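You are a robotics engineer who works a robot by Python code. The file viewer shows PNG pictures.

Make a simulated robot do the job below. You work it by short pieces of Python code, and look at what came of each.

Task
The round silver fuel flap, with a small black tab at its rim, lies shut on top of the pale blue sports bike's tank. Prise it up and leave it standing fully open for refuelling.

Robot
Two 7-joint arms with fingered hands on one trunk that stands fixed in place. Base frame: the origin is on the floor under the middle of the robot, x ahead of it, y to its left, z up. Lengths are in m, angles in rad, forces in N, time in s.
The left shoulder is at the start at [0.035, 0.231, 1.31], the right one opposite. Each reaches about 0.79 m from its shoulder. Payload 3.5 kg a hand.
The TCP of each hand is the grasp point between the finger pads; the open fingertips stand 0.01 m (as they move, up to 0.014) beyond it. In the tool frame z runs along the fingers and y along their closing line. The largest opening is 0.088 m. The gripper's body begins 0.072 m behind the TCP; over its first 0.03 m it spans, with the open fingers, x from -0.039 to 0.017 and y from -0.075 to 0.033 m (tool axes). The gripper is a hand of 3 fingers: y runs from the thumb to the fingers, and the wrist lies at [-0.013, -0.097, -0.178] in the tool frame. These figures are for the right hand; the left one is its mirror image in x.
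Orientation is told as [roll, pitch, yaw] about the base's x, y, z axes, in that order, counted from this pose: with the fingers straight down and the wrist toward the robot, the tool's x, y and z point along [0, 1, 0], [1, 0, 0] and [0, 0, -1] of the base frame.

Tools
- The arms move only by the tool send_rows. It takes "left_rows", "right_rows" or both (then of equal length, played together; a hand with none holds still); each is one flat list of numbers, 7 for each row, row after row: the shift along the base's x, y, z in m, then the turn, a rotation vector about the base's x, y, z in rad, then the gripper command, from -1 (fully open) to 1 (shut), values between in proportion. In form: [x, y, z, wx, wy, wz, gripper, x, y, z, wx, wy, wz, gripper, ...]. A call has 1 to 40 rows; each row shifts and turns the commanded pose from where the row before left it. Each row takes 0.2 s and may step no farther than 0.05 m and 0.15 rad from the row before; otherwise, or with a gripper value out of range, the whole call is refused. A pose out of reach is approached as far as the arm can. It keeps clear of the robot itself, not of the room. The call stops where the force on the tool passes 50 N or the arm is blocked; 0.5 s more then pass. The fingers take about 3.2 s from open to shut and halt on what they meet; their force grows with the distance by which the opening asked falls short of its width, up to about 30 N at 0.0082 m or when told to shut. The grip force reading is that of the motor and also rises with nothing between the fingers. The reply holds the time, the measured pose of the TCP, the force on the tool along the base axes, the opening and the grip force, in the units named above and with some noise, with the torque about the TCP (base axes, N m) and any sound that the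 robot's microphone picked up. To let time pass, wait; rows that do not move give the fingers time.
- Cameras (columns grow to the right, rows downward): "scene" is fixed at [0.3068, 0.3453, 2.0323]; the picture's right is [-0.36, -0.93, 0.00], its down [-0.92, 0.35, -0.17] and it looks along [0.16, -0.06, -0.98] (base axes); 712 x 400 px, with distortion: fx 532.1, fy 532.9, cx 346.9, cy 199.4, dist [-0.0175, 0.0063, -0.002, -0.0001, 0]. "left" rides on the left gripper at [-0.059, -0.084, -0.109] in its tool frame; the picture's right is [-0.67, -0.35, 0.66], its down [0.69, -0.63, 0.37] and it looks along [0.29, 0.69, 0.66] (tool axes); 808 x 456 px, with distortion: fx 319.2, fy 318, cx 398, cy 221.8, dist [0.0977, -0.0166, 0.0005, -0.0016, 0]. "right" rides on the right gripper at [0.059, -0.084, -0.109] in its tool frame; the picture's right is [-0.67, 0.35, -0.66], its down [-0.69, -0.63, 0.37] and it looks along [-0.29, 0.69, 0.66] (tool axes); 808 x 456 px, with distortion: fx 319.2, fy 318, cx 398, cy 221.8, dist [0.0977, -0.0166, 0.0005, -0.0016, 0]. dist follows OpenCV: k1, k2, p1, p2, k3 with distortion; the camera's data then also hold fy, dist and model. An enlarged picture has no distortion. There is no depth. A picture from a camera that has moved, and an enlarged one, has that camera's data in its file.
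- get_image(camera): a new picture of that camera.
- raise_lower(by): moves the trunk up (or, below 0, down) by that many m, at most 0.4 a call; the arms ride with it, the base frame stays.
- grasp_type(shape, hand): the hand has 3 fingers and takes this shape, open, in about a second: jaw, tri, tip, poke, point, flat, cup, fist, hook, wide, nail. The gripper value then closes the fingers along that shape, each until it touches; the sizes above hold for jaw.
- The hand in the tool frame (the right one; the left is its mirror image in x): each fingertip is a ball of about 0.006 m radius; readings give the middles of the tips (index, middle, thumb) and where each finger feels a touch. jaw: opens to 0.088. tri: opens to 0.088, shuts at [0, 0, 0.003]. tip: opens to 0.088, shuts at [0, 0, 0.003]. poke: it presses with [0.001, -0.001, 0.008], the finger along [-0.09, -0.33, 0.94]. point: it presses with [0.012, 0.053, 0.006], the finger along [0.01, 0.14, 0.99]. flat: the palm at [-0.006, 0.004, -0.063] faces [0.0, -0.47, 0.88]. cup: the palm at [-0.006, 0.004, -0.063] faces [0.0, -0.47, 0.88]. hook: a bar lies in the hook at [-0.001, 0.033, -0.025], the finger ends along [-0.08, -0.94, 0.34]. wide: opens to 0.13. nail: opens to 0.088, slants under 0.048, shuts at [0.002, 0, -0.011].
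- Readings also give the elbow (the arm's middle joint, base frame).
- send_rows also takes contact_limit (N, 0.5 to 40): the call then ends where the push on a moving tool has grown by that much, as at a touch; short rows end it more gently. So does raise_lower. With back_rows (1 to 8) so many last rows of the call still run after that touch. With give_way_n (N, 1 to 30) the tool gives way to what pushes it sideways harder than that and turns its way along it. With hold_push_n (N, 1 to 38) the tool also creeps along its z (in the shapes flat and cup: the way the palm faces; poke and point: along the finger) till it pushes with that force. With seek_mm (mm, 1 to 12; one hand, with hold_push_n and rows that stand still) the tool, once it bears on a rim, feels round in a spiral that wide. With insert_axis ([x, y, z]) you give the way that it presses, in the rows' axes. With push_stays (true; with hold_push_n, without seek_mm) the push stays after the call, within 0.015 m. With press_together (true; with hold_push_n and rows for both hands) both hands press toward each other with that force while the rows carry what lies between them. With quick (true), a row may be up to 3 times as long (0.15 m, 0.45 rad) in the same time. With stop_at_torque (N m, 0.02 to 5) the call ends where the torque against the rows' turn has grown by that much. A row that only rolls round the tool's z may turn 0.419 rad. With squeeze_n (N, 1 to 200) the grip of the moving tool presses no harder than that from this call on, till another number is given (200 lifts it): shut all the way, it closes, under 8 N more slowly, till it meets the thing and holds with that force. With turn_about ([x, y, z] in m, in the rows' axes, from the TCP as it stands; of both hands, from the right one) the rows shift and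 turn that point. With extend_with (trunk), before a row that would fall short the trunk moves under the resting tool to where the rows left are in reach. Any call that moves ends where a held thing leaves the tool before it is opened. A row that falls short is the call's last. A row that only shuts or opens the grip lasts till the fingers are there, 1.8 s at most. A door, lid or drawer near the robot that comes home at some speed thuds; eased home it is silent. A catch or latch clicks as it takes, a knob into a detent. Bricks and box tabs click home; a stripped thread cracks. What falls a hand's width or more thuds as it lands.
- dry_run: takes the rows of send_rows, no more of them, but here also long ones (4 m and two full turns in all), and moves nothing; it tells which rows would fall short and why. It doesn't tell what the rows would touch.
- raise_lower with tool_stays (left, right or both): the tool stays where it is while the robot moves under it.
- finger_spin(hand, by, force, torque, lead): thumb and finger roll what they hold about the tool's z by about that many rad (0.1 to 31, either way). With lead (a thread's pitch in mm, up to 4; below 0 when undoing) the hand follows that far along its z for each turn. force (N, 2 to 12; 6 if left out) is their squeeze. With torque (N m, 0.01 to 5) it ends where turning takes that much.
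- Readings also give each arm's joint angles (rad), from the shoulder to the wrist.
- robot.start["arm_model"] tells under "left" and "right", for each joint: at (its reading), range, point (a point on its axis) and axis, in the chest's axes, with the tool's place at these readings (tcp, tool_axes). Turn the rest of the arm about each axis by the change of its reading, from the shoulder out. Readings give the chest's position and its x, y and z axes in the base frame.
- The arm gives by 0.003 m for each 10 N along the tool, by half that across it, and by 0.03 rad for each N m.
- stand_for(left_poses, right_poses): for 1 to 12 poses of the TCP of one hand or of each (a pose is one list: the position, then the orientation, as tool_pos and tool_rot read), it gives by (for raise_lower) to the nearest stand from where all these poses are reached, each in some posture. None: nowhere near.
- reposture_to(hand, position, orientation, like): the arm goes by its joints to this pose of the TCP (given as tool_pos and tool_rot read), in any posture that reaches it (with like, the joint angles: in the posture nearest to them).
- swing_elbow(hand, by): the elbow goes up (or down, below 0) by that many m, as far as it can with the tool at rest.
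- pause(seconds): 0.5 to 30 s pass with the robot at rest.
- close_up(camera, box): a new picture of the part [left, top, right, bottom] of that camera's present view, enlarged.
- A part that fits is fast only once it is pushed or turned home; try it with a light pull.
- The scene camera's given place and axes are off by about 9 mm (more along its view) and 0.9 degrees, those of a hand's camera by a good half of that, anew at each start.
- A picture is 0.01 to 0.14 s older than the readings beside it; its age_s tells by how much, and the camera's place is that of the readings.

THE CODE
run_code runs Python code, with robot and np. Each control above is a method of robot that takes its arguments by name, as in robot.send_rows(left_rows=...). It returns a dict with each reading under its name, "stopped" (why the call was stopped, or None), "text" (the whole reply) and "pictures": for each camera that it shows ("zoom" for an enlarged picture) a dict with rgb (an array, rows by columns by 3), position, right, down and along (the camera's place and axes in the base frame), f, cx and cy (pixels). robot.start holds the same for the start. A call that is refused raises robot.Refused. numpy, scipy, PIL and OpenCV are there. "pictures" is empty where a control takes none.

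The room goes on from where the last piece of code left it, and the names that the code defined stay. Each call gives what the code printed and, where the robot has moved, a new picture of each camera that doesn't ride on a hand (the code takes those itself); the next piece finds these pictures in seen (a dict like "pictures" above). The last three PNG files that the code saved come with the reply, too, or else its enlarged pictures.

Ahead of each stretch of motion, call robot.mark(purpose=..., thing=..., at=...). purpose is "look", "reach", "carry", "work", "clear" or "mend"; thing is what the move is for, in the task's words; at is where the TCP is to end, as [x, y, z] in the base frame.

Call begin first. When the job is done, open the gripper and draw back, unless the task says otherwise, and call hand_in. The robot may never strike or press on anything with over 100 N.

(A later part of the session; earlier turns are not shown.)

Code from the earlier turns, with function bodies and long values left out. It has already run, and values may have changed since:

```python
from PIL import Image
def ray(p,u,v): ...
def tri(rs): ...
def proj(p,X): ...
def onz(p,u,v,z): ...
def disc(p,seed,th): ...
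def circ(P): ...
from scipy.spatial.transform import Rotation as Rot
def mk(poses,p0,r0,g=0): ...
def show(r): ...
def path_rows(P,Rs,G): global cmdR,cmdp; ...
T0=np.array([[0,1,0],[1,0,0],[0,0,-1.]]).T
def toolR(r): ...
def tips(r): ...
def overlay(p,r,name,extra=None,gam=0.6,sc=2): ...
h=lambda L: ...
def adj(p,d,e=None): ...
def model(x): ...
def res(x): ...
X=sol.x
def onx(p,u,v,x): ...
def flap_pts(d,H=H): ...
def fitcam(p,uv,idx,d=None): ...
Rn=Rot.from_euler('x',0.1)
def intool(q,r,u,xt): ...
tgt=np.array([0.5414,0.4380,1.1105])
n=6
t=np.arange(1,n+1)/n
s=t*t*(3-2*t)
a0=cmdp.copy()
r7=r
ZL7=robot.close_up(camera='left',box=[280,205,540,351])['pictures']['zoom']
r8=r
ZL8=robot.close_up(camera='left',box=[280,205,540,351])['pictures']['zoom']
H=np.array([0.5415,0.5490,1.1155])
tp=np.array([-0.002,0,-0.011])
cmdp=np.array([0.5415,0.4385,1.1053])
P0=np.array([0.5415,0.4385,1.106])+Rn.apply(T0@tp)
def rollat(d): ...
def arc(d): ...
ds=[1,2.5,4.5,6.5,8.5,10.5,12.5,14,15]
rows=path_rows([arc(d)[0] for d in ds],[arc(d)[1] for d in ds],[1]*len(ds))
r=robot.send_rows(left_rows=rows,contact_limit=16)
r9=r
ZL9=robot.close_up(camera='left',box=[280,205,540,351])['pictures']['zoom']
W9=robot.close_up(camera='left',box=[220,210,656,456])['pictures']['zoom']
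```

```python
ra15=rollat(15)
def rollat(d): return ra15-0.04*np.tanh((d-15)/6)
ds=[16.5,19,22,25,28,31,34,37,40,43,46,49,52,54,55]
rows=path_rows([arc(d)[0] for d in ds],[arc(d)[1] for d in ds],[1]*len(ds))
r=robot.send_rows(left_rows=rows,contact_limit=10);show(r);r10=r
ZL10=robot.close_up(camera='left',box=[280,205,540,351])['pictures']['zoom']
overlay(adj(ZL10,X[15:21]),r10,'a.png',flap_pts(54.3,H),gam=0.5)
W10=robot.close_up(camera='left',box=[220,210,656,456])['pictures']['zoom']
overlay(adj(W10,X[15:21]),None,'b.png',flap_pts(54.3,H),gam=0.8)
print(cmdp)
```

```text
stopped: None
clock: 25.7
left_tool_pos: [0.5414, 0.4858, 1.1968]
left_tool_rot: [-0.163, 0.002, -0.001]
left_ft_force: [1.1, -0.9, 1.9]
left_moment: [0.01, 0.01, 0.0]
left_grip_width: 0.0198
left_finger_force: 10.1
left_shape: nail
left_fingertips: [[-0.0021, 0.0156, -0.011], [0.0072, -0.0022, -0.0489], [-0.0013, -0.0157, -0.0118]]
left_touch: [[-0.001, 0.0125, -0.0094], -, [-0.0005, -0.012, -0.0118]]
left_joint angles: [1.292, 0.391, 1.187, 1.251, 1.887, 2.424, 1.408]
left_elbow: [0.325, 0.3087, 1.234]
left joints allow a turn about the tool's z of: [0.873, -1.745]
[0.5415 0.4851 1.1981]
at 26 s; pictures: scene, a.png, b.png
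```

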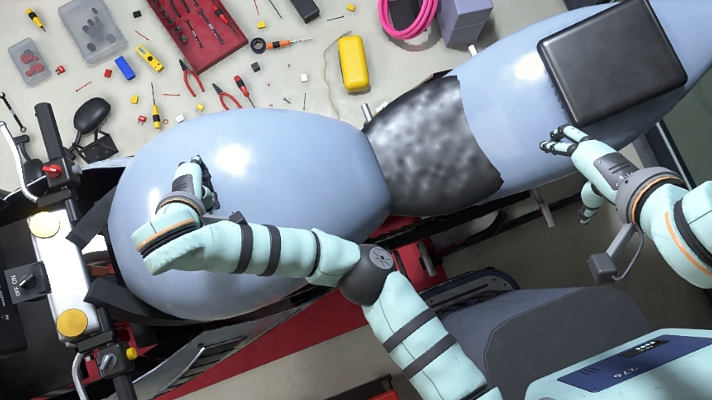

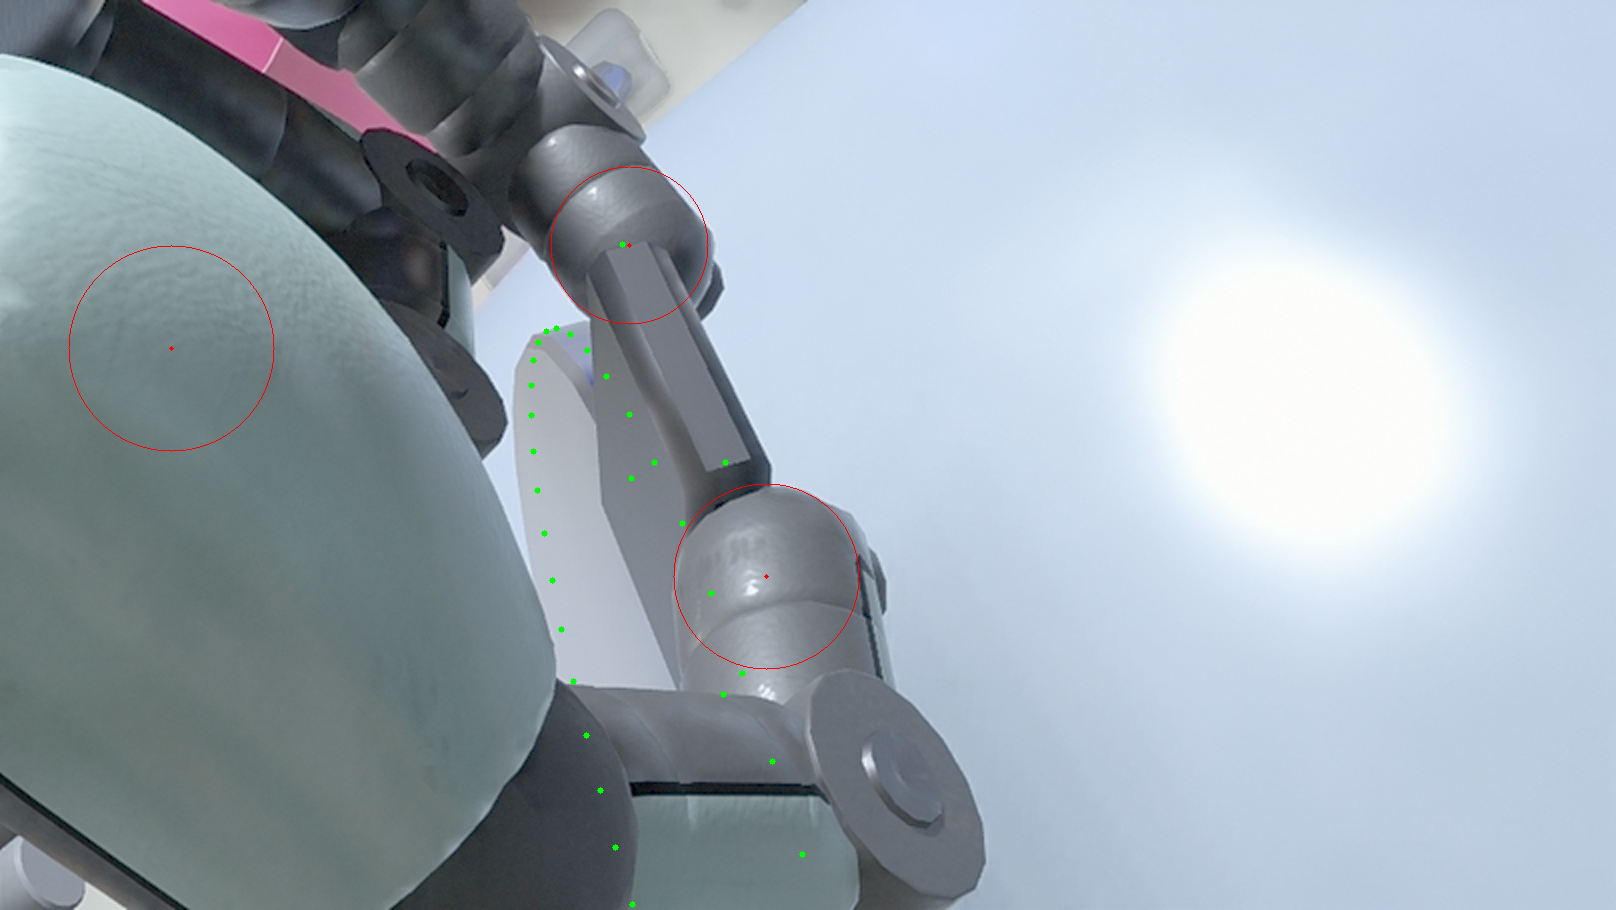

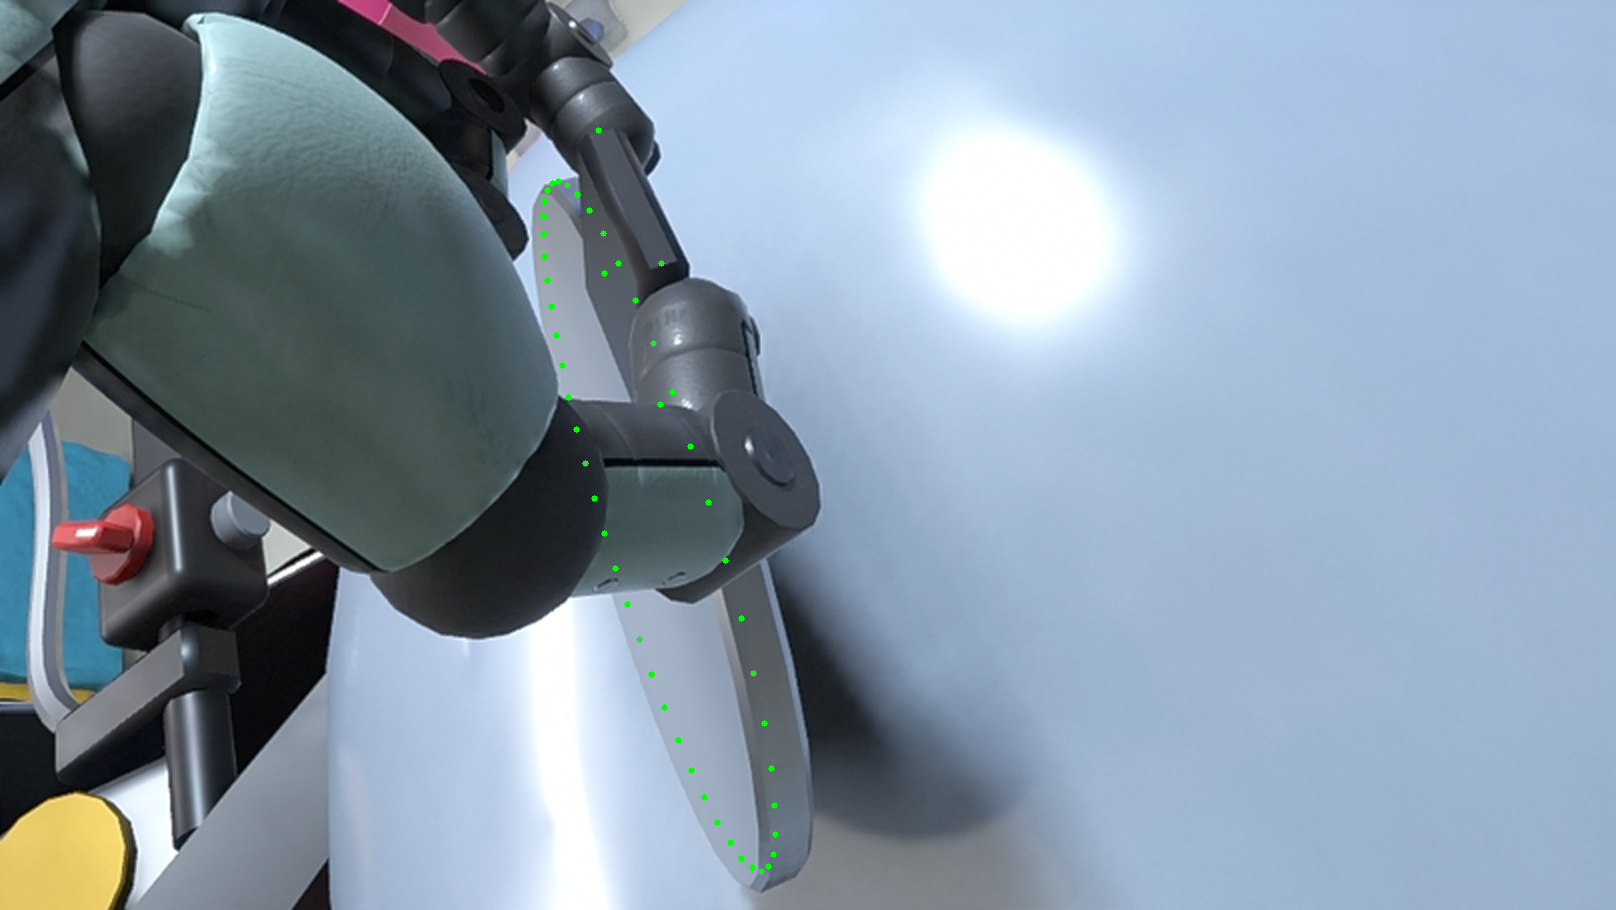

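```python
ds=[57,60,63,66,69,72,75,78,81,83.5,86]+list(np.arange(88,121,1.5))
rows=path_rows([arc(d)[0] for d in ds],[arc(d)[1] for d in ds],[1]*len(ds))
r=robot.send_rows(left_rows=rows,contact_limit=2.5);show(r);r11=r
def ang(r):
    p=np.array(r['left_tool_pos'])+toolR(r)@tp-H
    return np.degrees(np.arctan2(p[2],-p[1])-np.arctan2((P0-H)[2],-(P0-H)[1])),np.hypot(p[1],p[2])
d,rad=ang(r);print(d,rad,np.linalg.norm(P0-H))
ZL11=robot.close_up(camera='left',box=[280,205,540,351])['pictures']['zoom']
overlay(adj(ZL11,X[15:21]),r11,'a.png',flap_pts(d,H),gam=0.5)
W11=robot.close_up(camera='left',box=[220,210,656,456])['pictures']['zoom']
overlay(adj(W11,X[15:21]),None,'b.png',flap_pts(d,H),gam=0.8)
```

```text
stopped: stopped in row 4 (left hand): the force on the tool changed by as much as was asked; the commanded pose now lies on the row's line, as far along as the tool got
clock: 27.2
left_tool_pos: [0.5418, 0.497, 1.2045]
left_tool_rot: [-0.163, 0.002, -0.001]
left_ft_force: [0.5, -0.6, 0.5]
left_moment: [0.02, 0.0, -0.02]
left_grip_width: 0.0199
left_finger_force: 9.9
left_shape: nail
left_fingertips: [[-0.0021, 0.0156, -0.011], [0.0072, -0.0022, -0.0489], [-0.0013, -0.0157, -0.0118]]
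left_touch: [[-0.0018, 0.0122, -0.0104], -, [-0.001, -0.0122, -0.0122]]
left_joint angles: [1.311, 0.435, 1.196, 1.197, 1.892, 2.405, 1.415]
left_elbow: [0.3228, 0.3193, 1.2441]
left joints allow a turn about the tool's z of: [0.698, -1.745]
stopped in row 4 (left hand): the force on the tool changed by as much as was asked; the commanded pose now lies on the row's line, as far along as the tool got
61.85442529620738 0.11295756409268318 0.11359500286637088
at 27 s; pictures: scene, a.png, b.png
```

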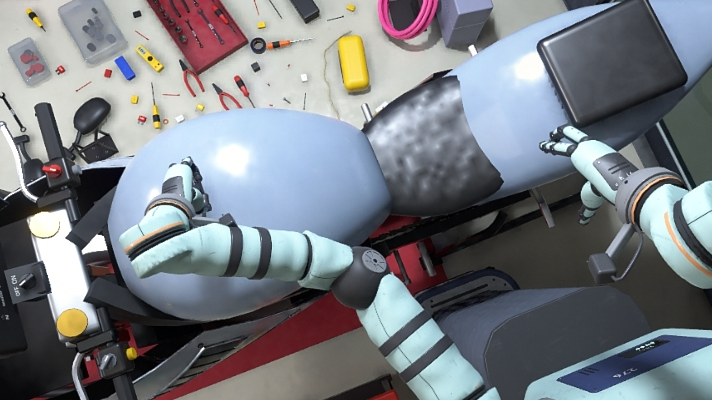

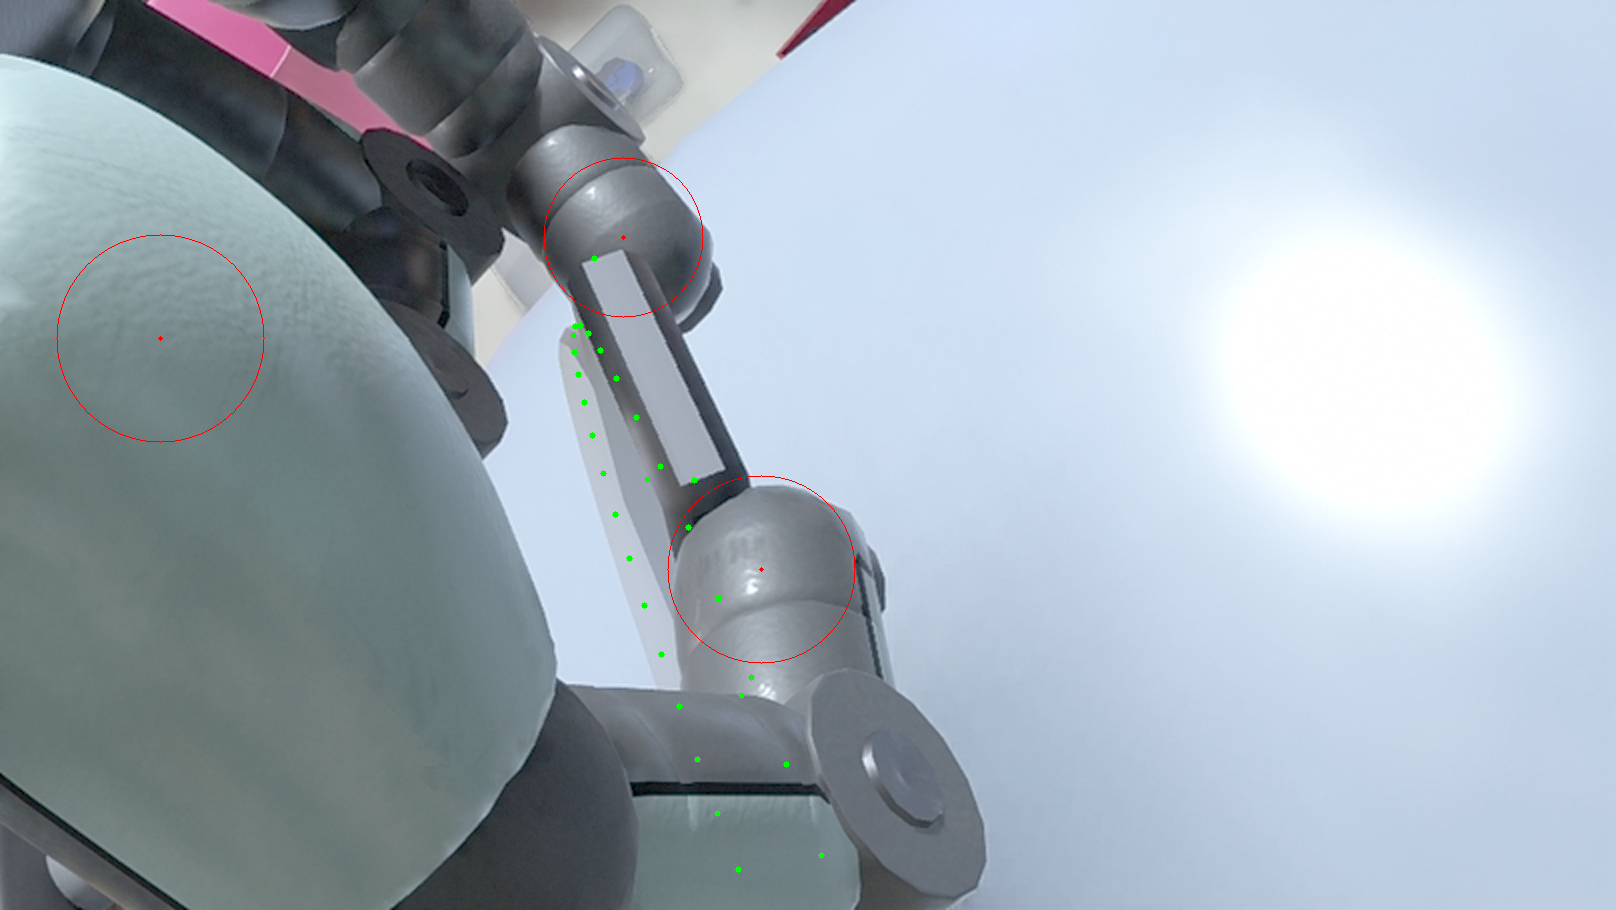

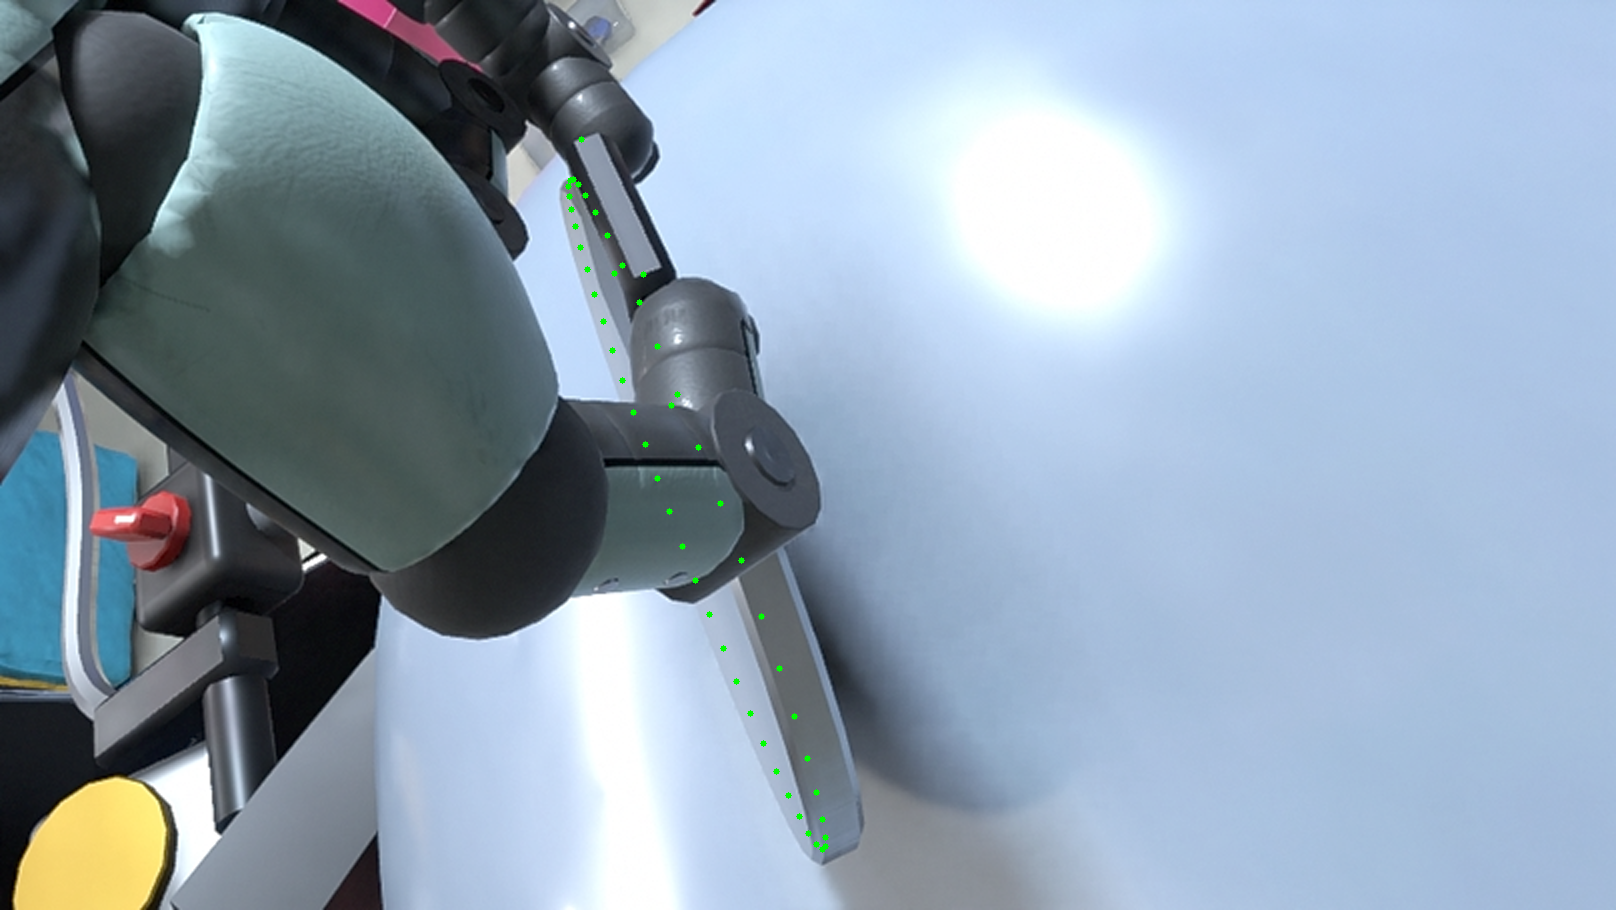

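```python
cmdp,cmdR=arc(61.9)
ds=[64,67,70,73,76,79,82,84.5,87]+list(np.arange(89,121,1.75))
rows=path_rows([arc(d)[0] for d in ds],[arc(d)[1] for d in ds],[1]*len(ds))
r=robot.send_rows(left_rows=rows,contact_limit=5);show(r);r12=r
d,rad=ang(r);print(d,rad,np.linalg.norm(P0-H),ds)
ZL12=robot.close_up(camera='left',box=[280,205,540,351])['pictures']['zoom']
overlay(adj(ZL12,X[15:21]),r12,'a.png',flap_pts(d,H),gam=0.5)
W12=robot.close_up(camera='left',box=[220,210,656,456])['pictures']['zoom']
overlay(adj(W12,X[15:21]),None,'b.png',flap_pts(d,H),gam=0.8)
```

```text
stopped: stopped in row 9 (left hand): the held thing left the tool; the commanded pose is now the measured one
clock: 29.6
left_tool_pos: [0.5406, 0.544, 1.2169]
left_tool_rot: [-0.163, 0.002, -0.001]
left_ft_force: [0.4, -0.3, 0.0]
left_moment: [0.02, 0.0, -0.05]
left_grip_width: 0.0055
left_finger_force: 10.1
left_shape: nail
left_fingertips: [[-0.0027, 0.0062, -0.0131], [0.0072, -0.0022, -0.0489], [-0.003, -0.0058, -0.0138]]
left_touch: [-, -, [0.0006, -0.0063, -0.0146]]
left_joint angles: [1.37, 0.604, 1.248, 0.955, 1.953, 2.262, 1.478]
left_elbow: [0.3127, 0.3582, 1.2768]
left joints allow a turn about the tool's z of: [0.524, -1.396]
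stopped in row 9 (left hand): the held thing left the tool; the commanded pose is now the measured one
86.73309887799614 0.11269822674031589 0.11359500286637088 [64, 67, 70, 73, 76, 79, 82, 84.5, 87, np.float64(89.0), np.float64(90.75), np.float64(92.5), np.float64(94.25), np.float64(96.0), np.float64(97.75), np.float64(99.5), np.float64(101.25), np.float64(103.0), np.float64(104.75), np.float64(106.5), np.float64(108.25), np.float64(110.0), np.float64(111.75), np.float64(113.5), np.float64(115.25), np.float64(117.0), np.float64(118.75), np.float64(120.5)]
at 30 s; pictures: scene, a.png, b.png
```

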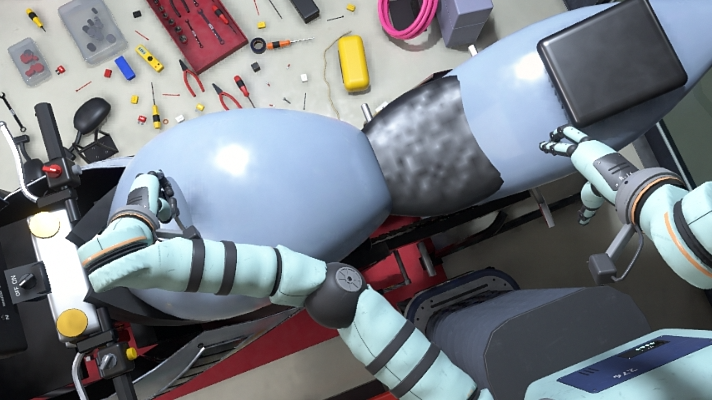

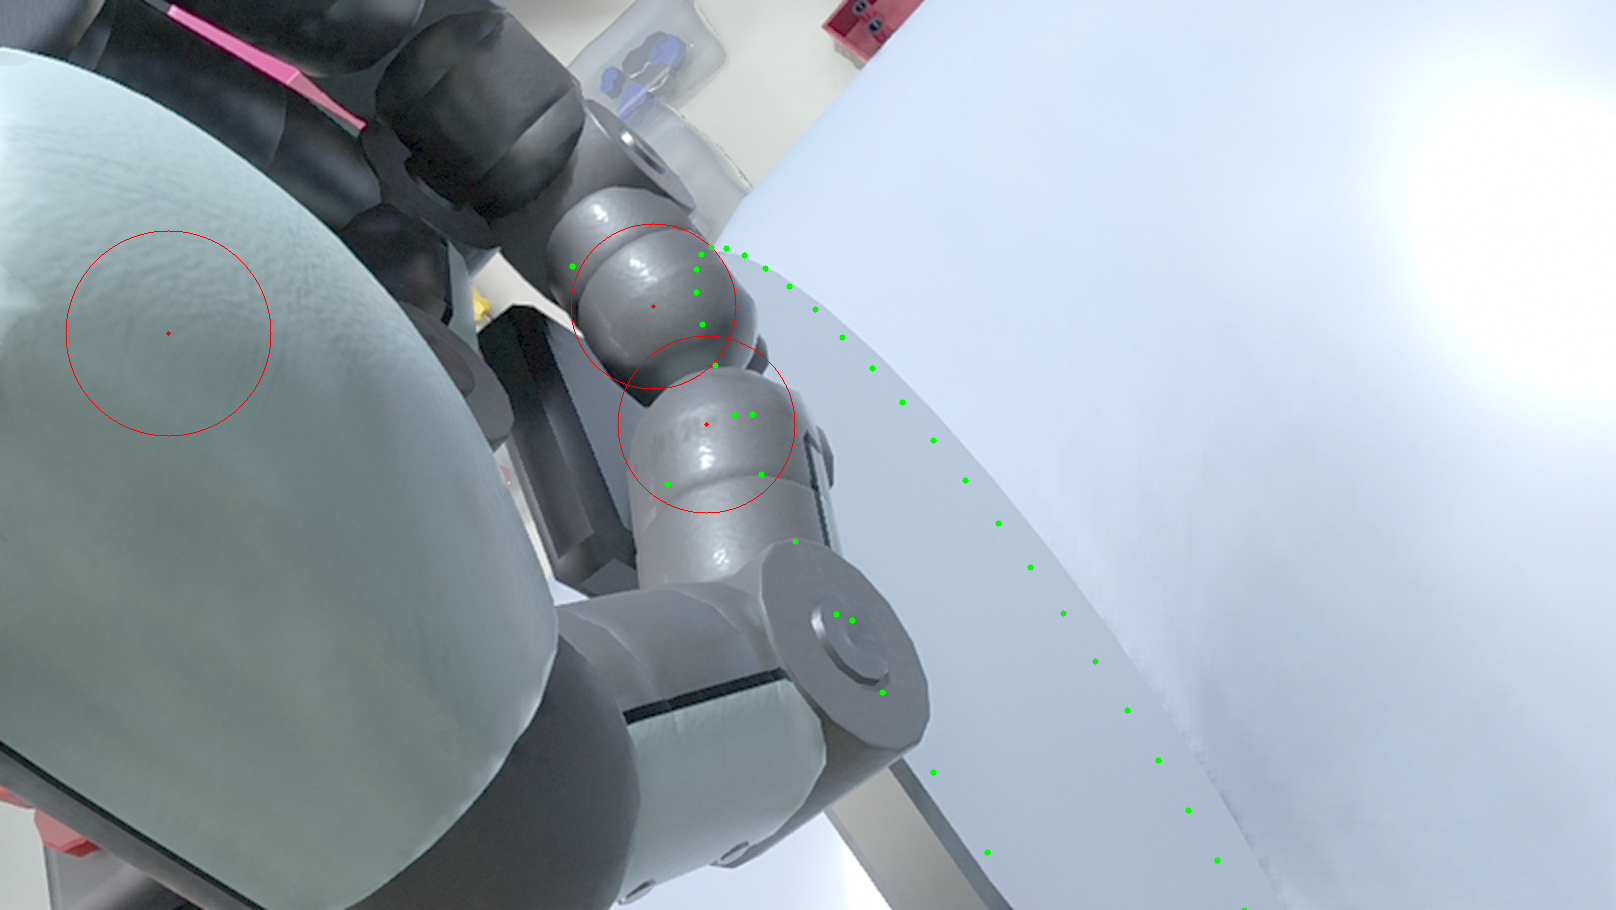

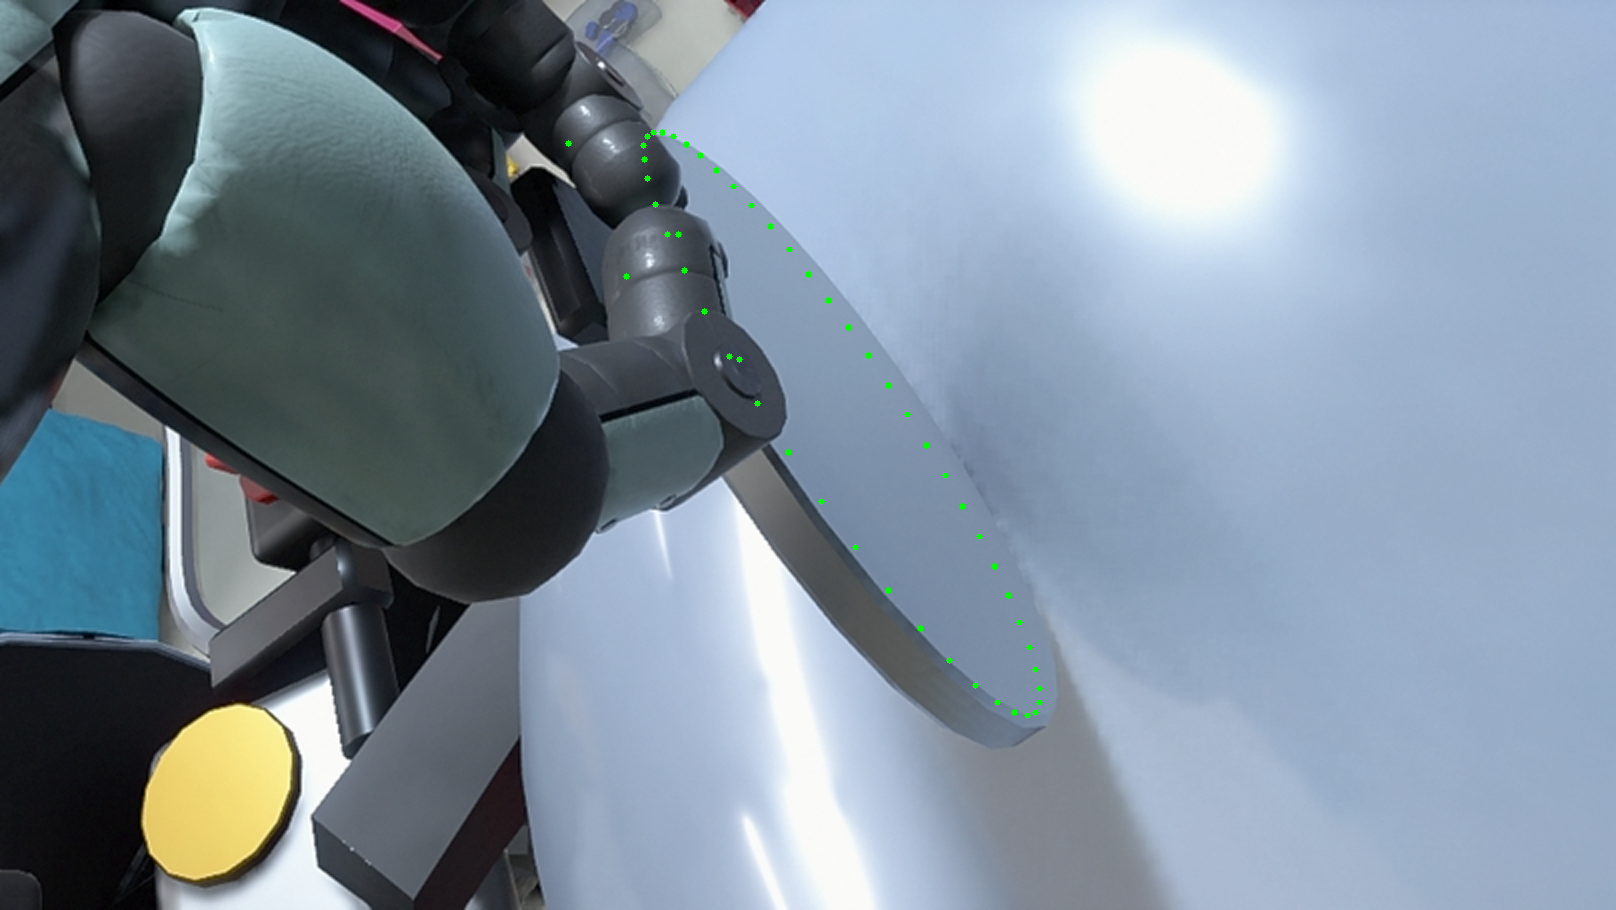

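```python
cmdp=np.array(r12['left_tool_pos']);cmdR=Rot.from_euler('xyz',r12['left_tool_rot'])
tb=np.array([-0.003,0,-0.0135]);off=toolR(r12)@tb
b0=cmdp+off-H;a_0=np.degrees(np.arctan2(b0[2],-b0[1]));rad0=np.hypot(b0[1],b0[2]);print(a_0,rad0)
def push(d):
    rr=rad0-0.006*np.tanh((d-a_0)/6);a=np.radians(d)
    return np.array([0.5412,H[1]-rr*np.cos(a),H[2]+rr*np.sin(a)])-off
ds=list(np.arange(a_0+1.5,121,1.5))
robot.mark(purpose="work",thing="fuel flap",at=[float(v) for v in push(105)])
Rk=cmdR
rows=path_rows([push(d) for d in ds],[Rk]*len(ds),[1]*len(ds))
r=robot.send_rows(left_rows=rows,contact_limit=3);show(r);r13=r
b=np.array(r['left_tool_pos'])+toolR(r)@tb-H;d=np.degrees(np.arctan2(b[2],-b[1]));print(d,np.hypot(b[1],b[2]))
ZL13=robot.close_up(camera='left',box=[280,205,540,351])['pictures']['zoom']
overlay(adj(ZL13,X[15:21]),r13,'a.png',flap_pts(d+4,H),gam=0.5)
W13=robot.close_up(camera='left',box=[220,210,656,456])['pictures']['zoom']
overlay(adj(W13,X[15:21]),None,'b.png',flap_pts(d+4,H),gam=0.8)
```

```text
87.13308049571923 0.11535224058039475
stopped: stopped in row 3 (left hand): the force on the tool changed by as much as was asked; the commanded pose now lies on the row's line, as far along as the tool got
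clock: 30.7
left_tool_pos: [0.5418, 0.5479, 1.216]
left_tool_rot: [-0.162, -0.002, 0.003]
left_ft_force: [0.5, -0.4, 2.4]
left_moment: [0.04, -0.02, 0.01]
left_grip_width: 0.0001
left_finger_force: 3.2
left_shape: nail
left_fingertips: [[-0.0031, 0.0031, -0.0103], [0.0068, -0.0026, -0.0439], [-0.0012, -0.0051, -0.0121]]
left_touch: [-, [0.0101, 0.013, -0.0209], -]
left_joint angles: [1.374, 0.616, 1.257, 0.93, 1.965, 2.238, 1.489]
left_elbow: [0.3122, 0.362, 1.2765]
left joints allow a turn about the tool's z of: [0.349, -1.396]
stopped in row 3 (left hand): the force on the tool changed by as much as was asked; the commanded pose now lies on the row's line, as far along as the tool got
89.05606554853833 0.11432260373806556
at 31 s; pictures: scene, a.png, b.png
```

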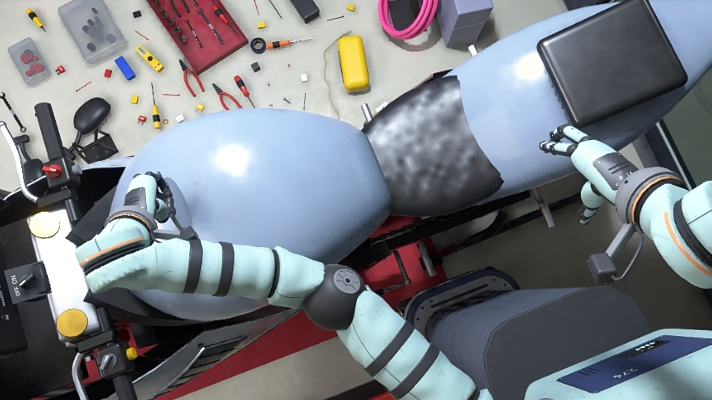

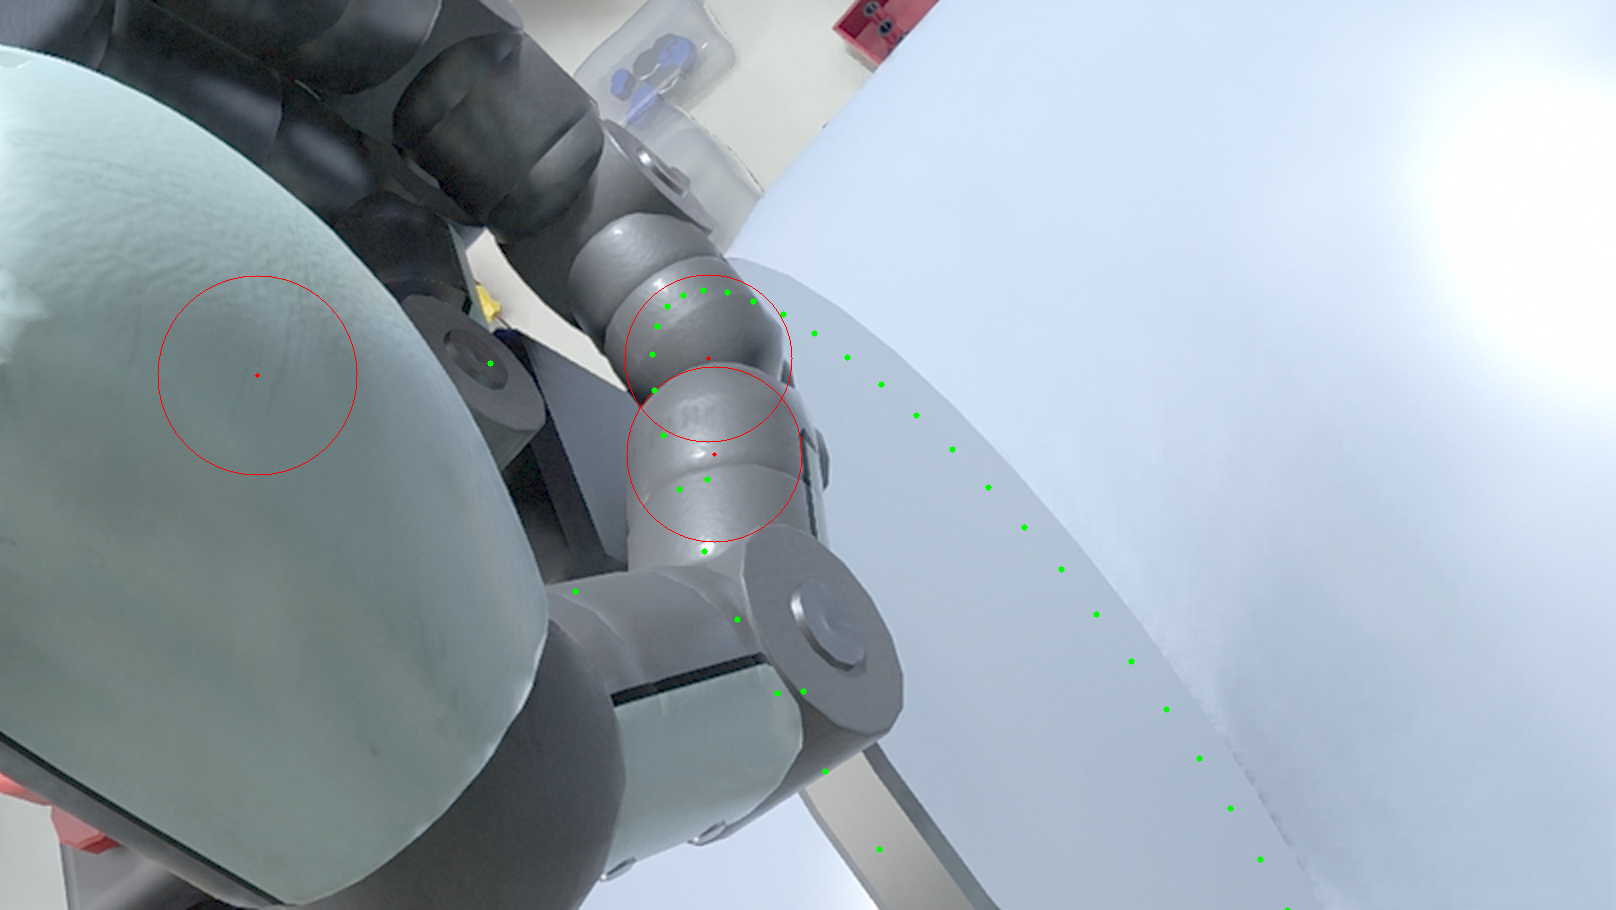

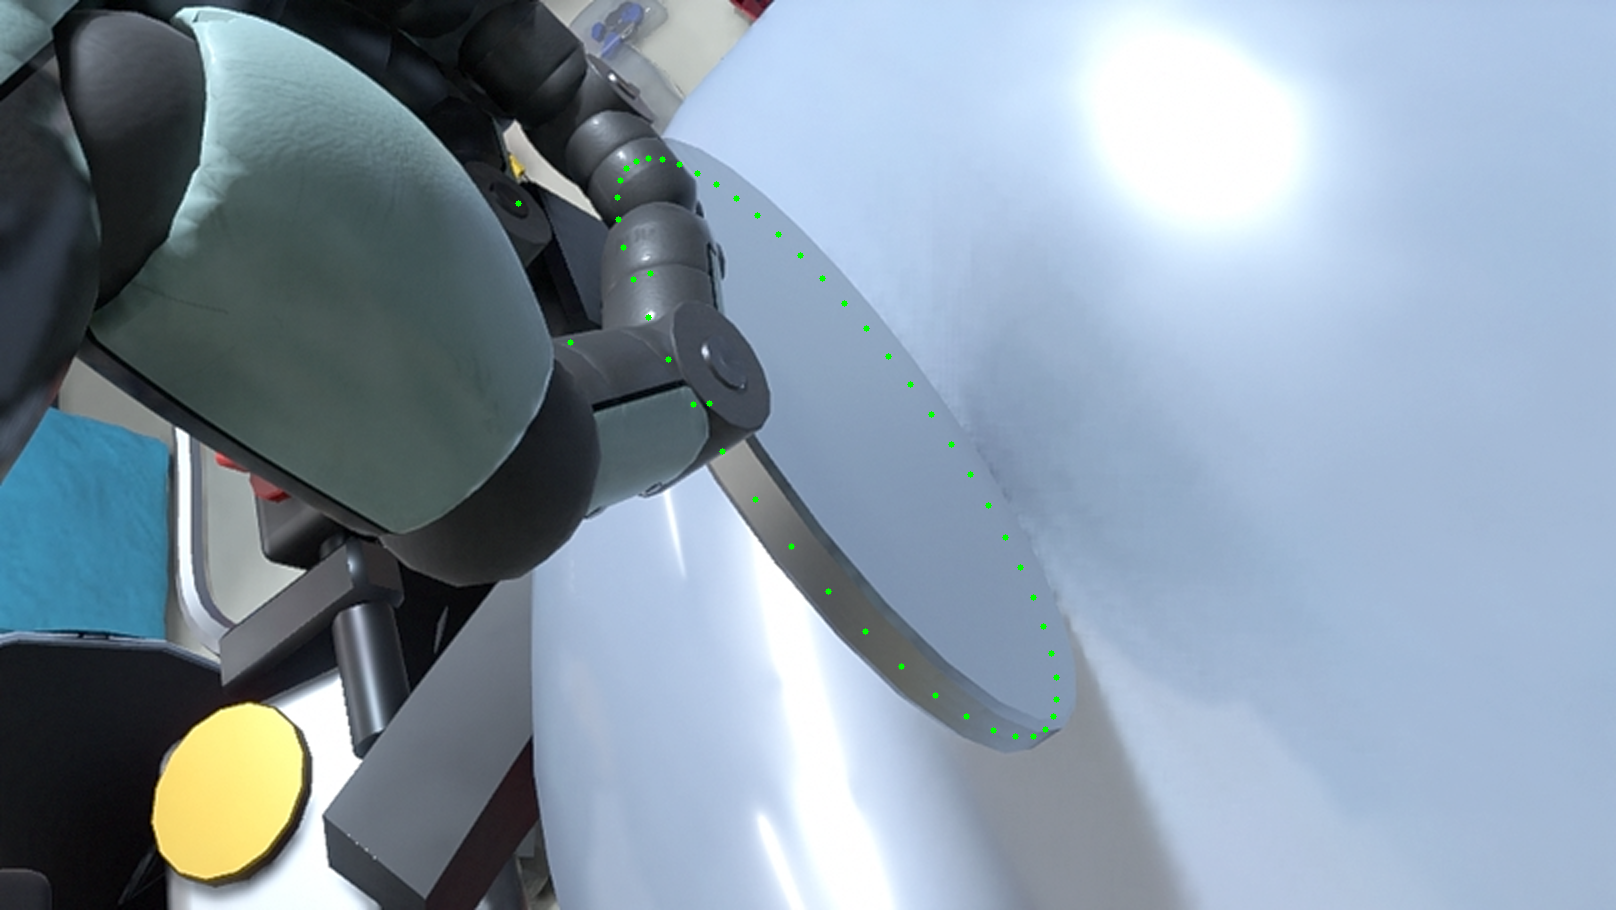

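```python
cmdp=np.array(r13['left_tool_pos'])+[0,0,-0.0006];cmdR=Rk
b0=np.array(r13['left_tool_pos'])+off-H;a_0=np.degrees(np.arctan2(b0[2],-b0[1]));rad0=np.hypot(b0[1],b0[2]);print(a_0,rad0)
def push(d):
    rr=rad0+0.0018*np.tanh((d-a_0)/1.0);a=np.radians(d)
    return np.array([0.5418,H[1]-rr*np.cos(a),H[2]+rr*np.sin(a)])-off
ds=list(np.arange(a_0+1,121,1.5))
rows=path_rows([push(d) for d in ds],[Rk]*len(ds),[1]*len(ds))
r=robot.send_rows(left_rows=rows,contact_limit=4);show(r);r14=r
b=np.array(r['left_tool_pos'])+toolR(r)@tb-H;d=np.degrees(np.arctan2(b[2],-b[1]));print(d,np.hypot(b[1],b[2]))
ZL14=robot.close_up(camera='left',box=[280,205,540,351])['pictures']['zoom']
overlay(adj(ZL14,X[15:21]),r14,'a.png',flap_pts(d+4,H),gam=0.5)
W14=robot.close_up(camera='left',box=[220,210,656,456])['pictures']['zoom']
overlay(adj(W14,X[15:21]),None,'b.png',flap_pts(d+4,H),gam=0.8)
```

```text
89.06301708219428 0.11432315251911254
stopped: stopped in row 9 (left hand): the force on the tool changed by as much as was asked; the commanded pose now lies on the row's line, as far along as the tool got
clock: 33.0
left_tool_pos: [0.5409, 0.5666, 1.217]
left_tool_rot: [-0.162, 0.0, 0.003]
left_ft_force: [-0.6, -2.8, -0.1]
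left_moment: [0.02, 0.0, 0.04]
left_grip_width: 0.0001
left_finger_force: 10.4
left_shape: nail
left_fingertips: [[-0.0029, 0.0023, -0.011], [0.0069, -0.0029, -0.0475], [-0.0034, -0.0048, -0.012]]
left_joint angles: [1.395, 0.695, 1.288, 0.801, 1.997, 2.147, 1.534]
left_elbow: [0.3034, 0.3798, 1.2887]
left joints allow a turn about the tool's z of: [0.349, -1.396]
stopped in row 9 (left hand): the force on the tool changed by as much as was asked; the commanded pose now lies on the row's line, as far along as the tool got
98.29768448860662 0.11652696540655712
at 33 s; pictures: scene, a.png, b.png
```

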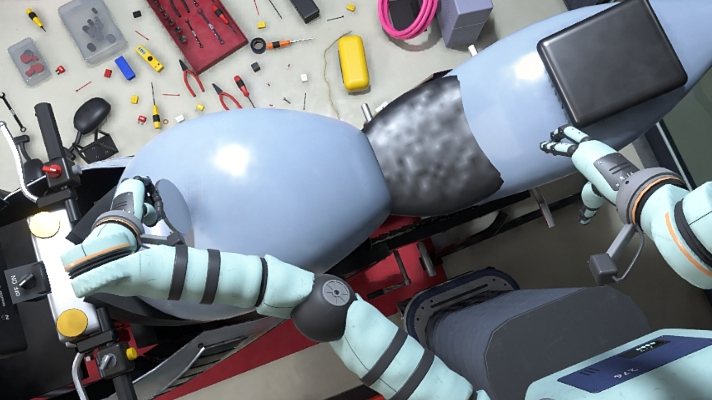

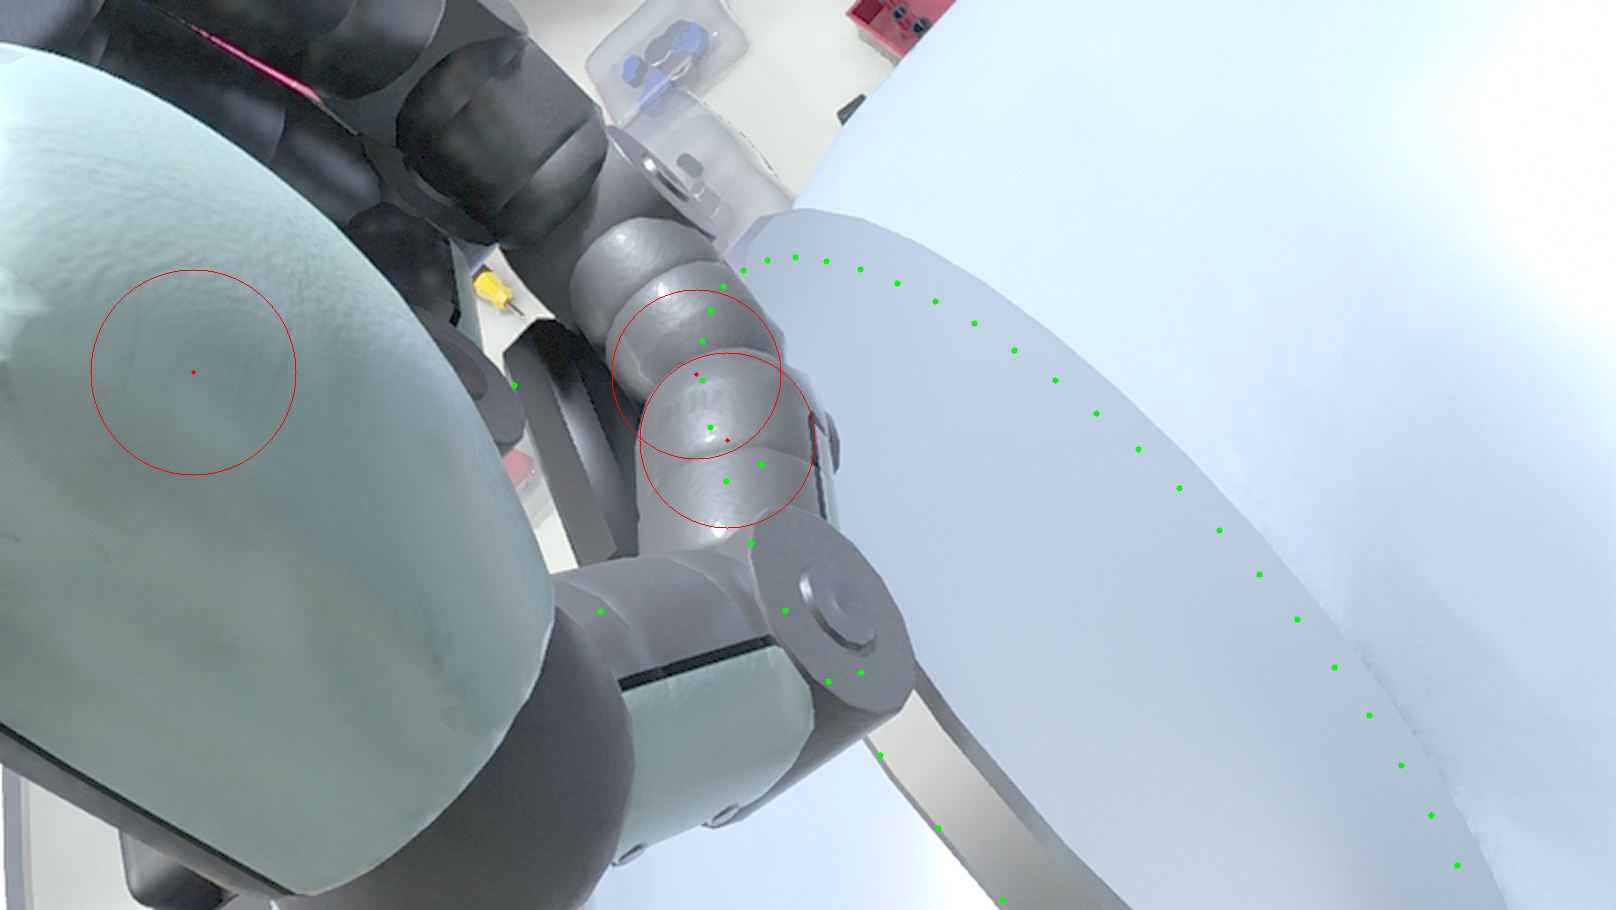

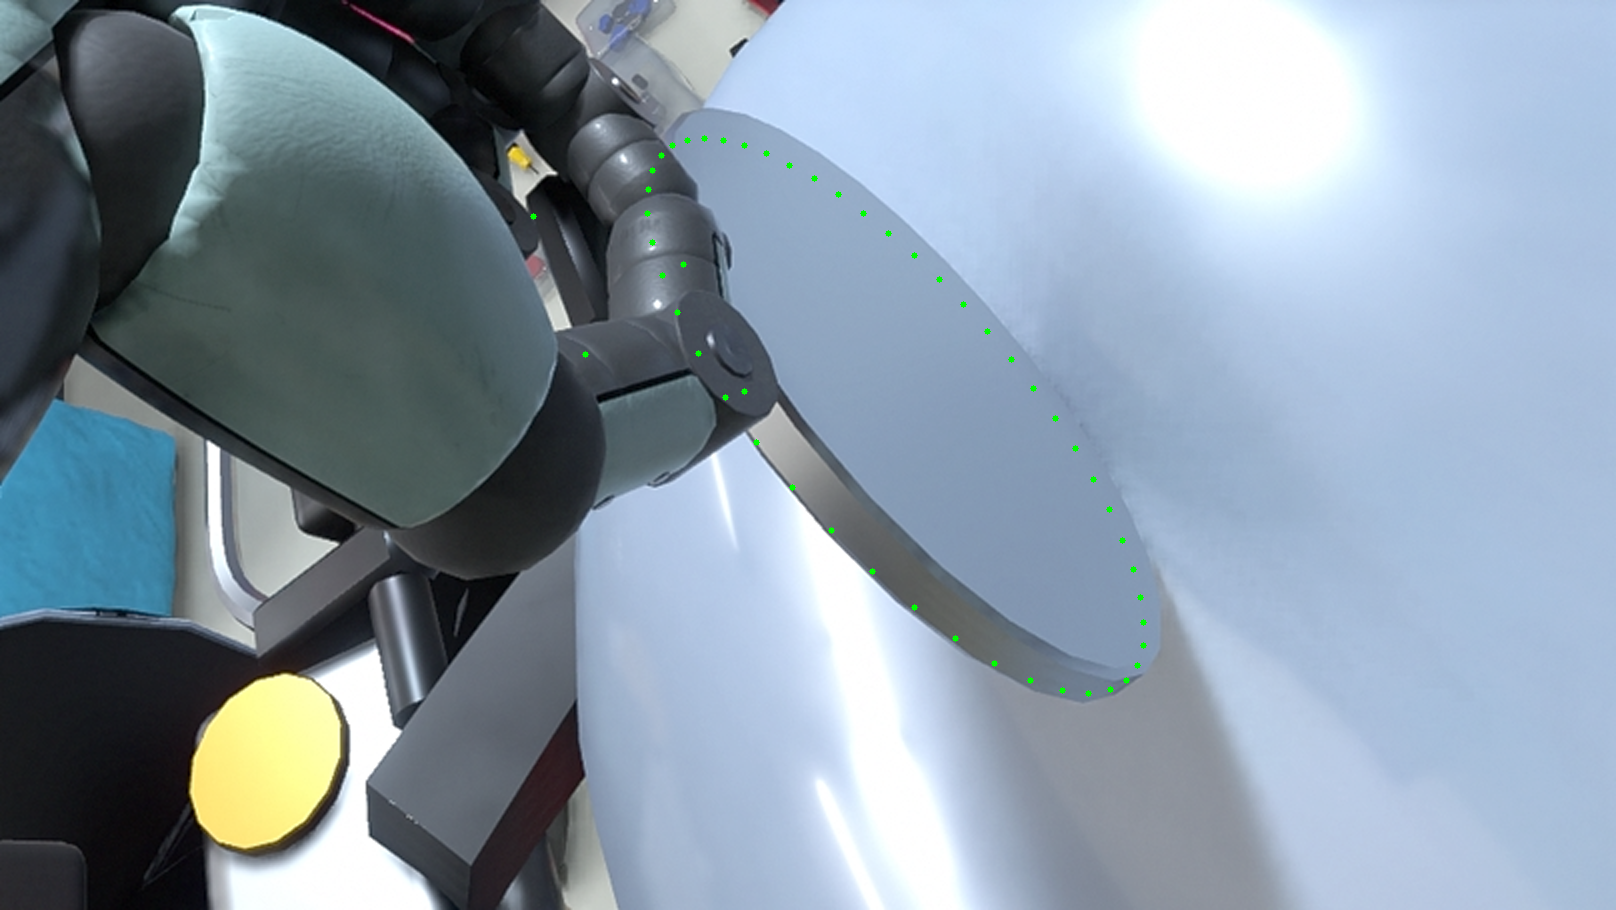

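```python
S14=robot.close_up(camera='scene',box=[120,160,240,260])['pictures']['zoom']
r=robot.send_rows(left_rows=[0,0.001,-0.00017,0,0,0,1]*2+[0,0,0,0,0,0,1]*2,contact_limit=6);show(r);r15=r
S15=robot.close_up(camera='scene',box=[120,160,240,260])['pictures']['zoom']
df=np.clip(128+2*(S15['rgb'].astype(int)-S14['rgb']),0,255).astype(np.uint8)
Image.fromarray(np.vstack([S14['rgb'],S15['rgb'],df])).save('a.png')
```

```text
stopped: None
clock: 34.0
left_tool_pos: [0.5406, 0.5672, 1.2165]
left_tool_rot: [-0.162, 0.0, 0.001]
left_ft_force: [-0.9, -6.4, 0.5]
left_mean force: [-0.43, -5.26, 0.61]
left_moment: [0.11, 0.0, 0.08]
left_grip_width: 0.0001
left_finger_force: 9.8
left_shape: nail
left_fingertips: [[-0.0029, 0.0023, -0.011], [0.0078, -0.0018, -0.0495], [-0.0034, -0.0048, -0.012]]
left_joint angles: [1.396, 0.702, 1.29, 0.789, 2.0, 2.138, 1.538]
left_elbow: [0.3007, 0.3845, 1.293]
left joints allow a turn about the tool's z of: [0.175, -1.396]
at 34 s; pictures: scene, a.png
```

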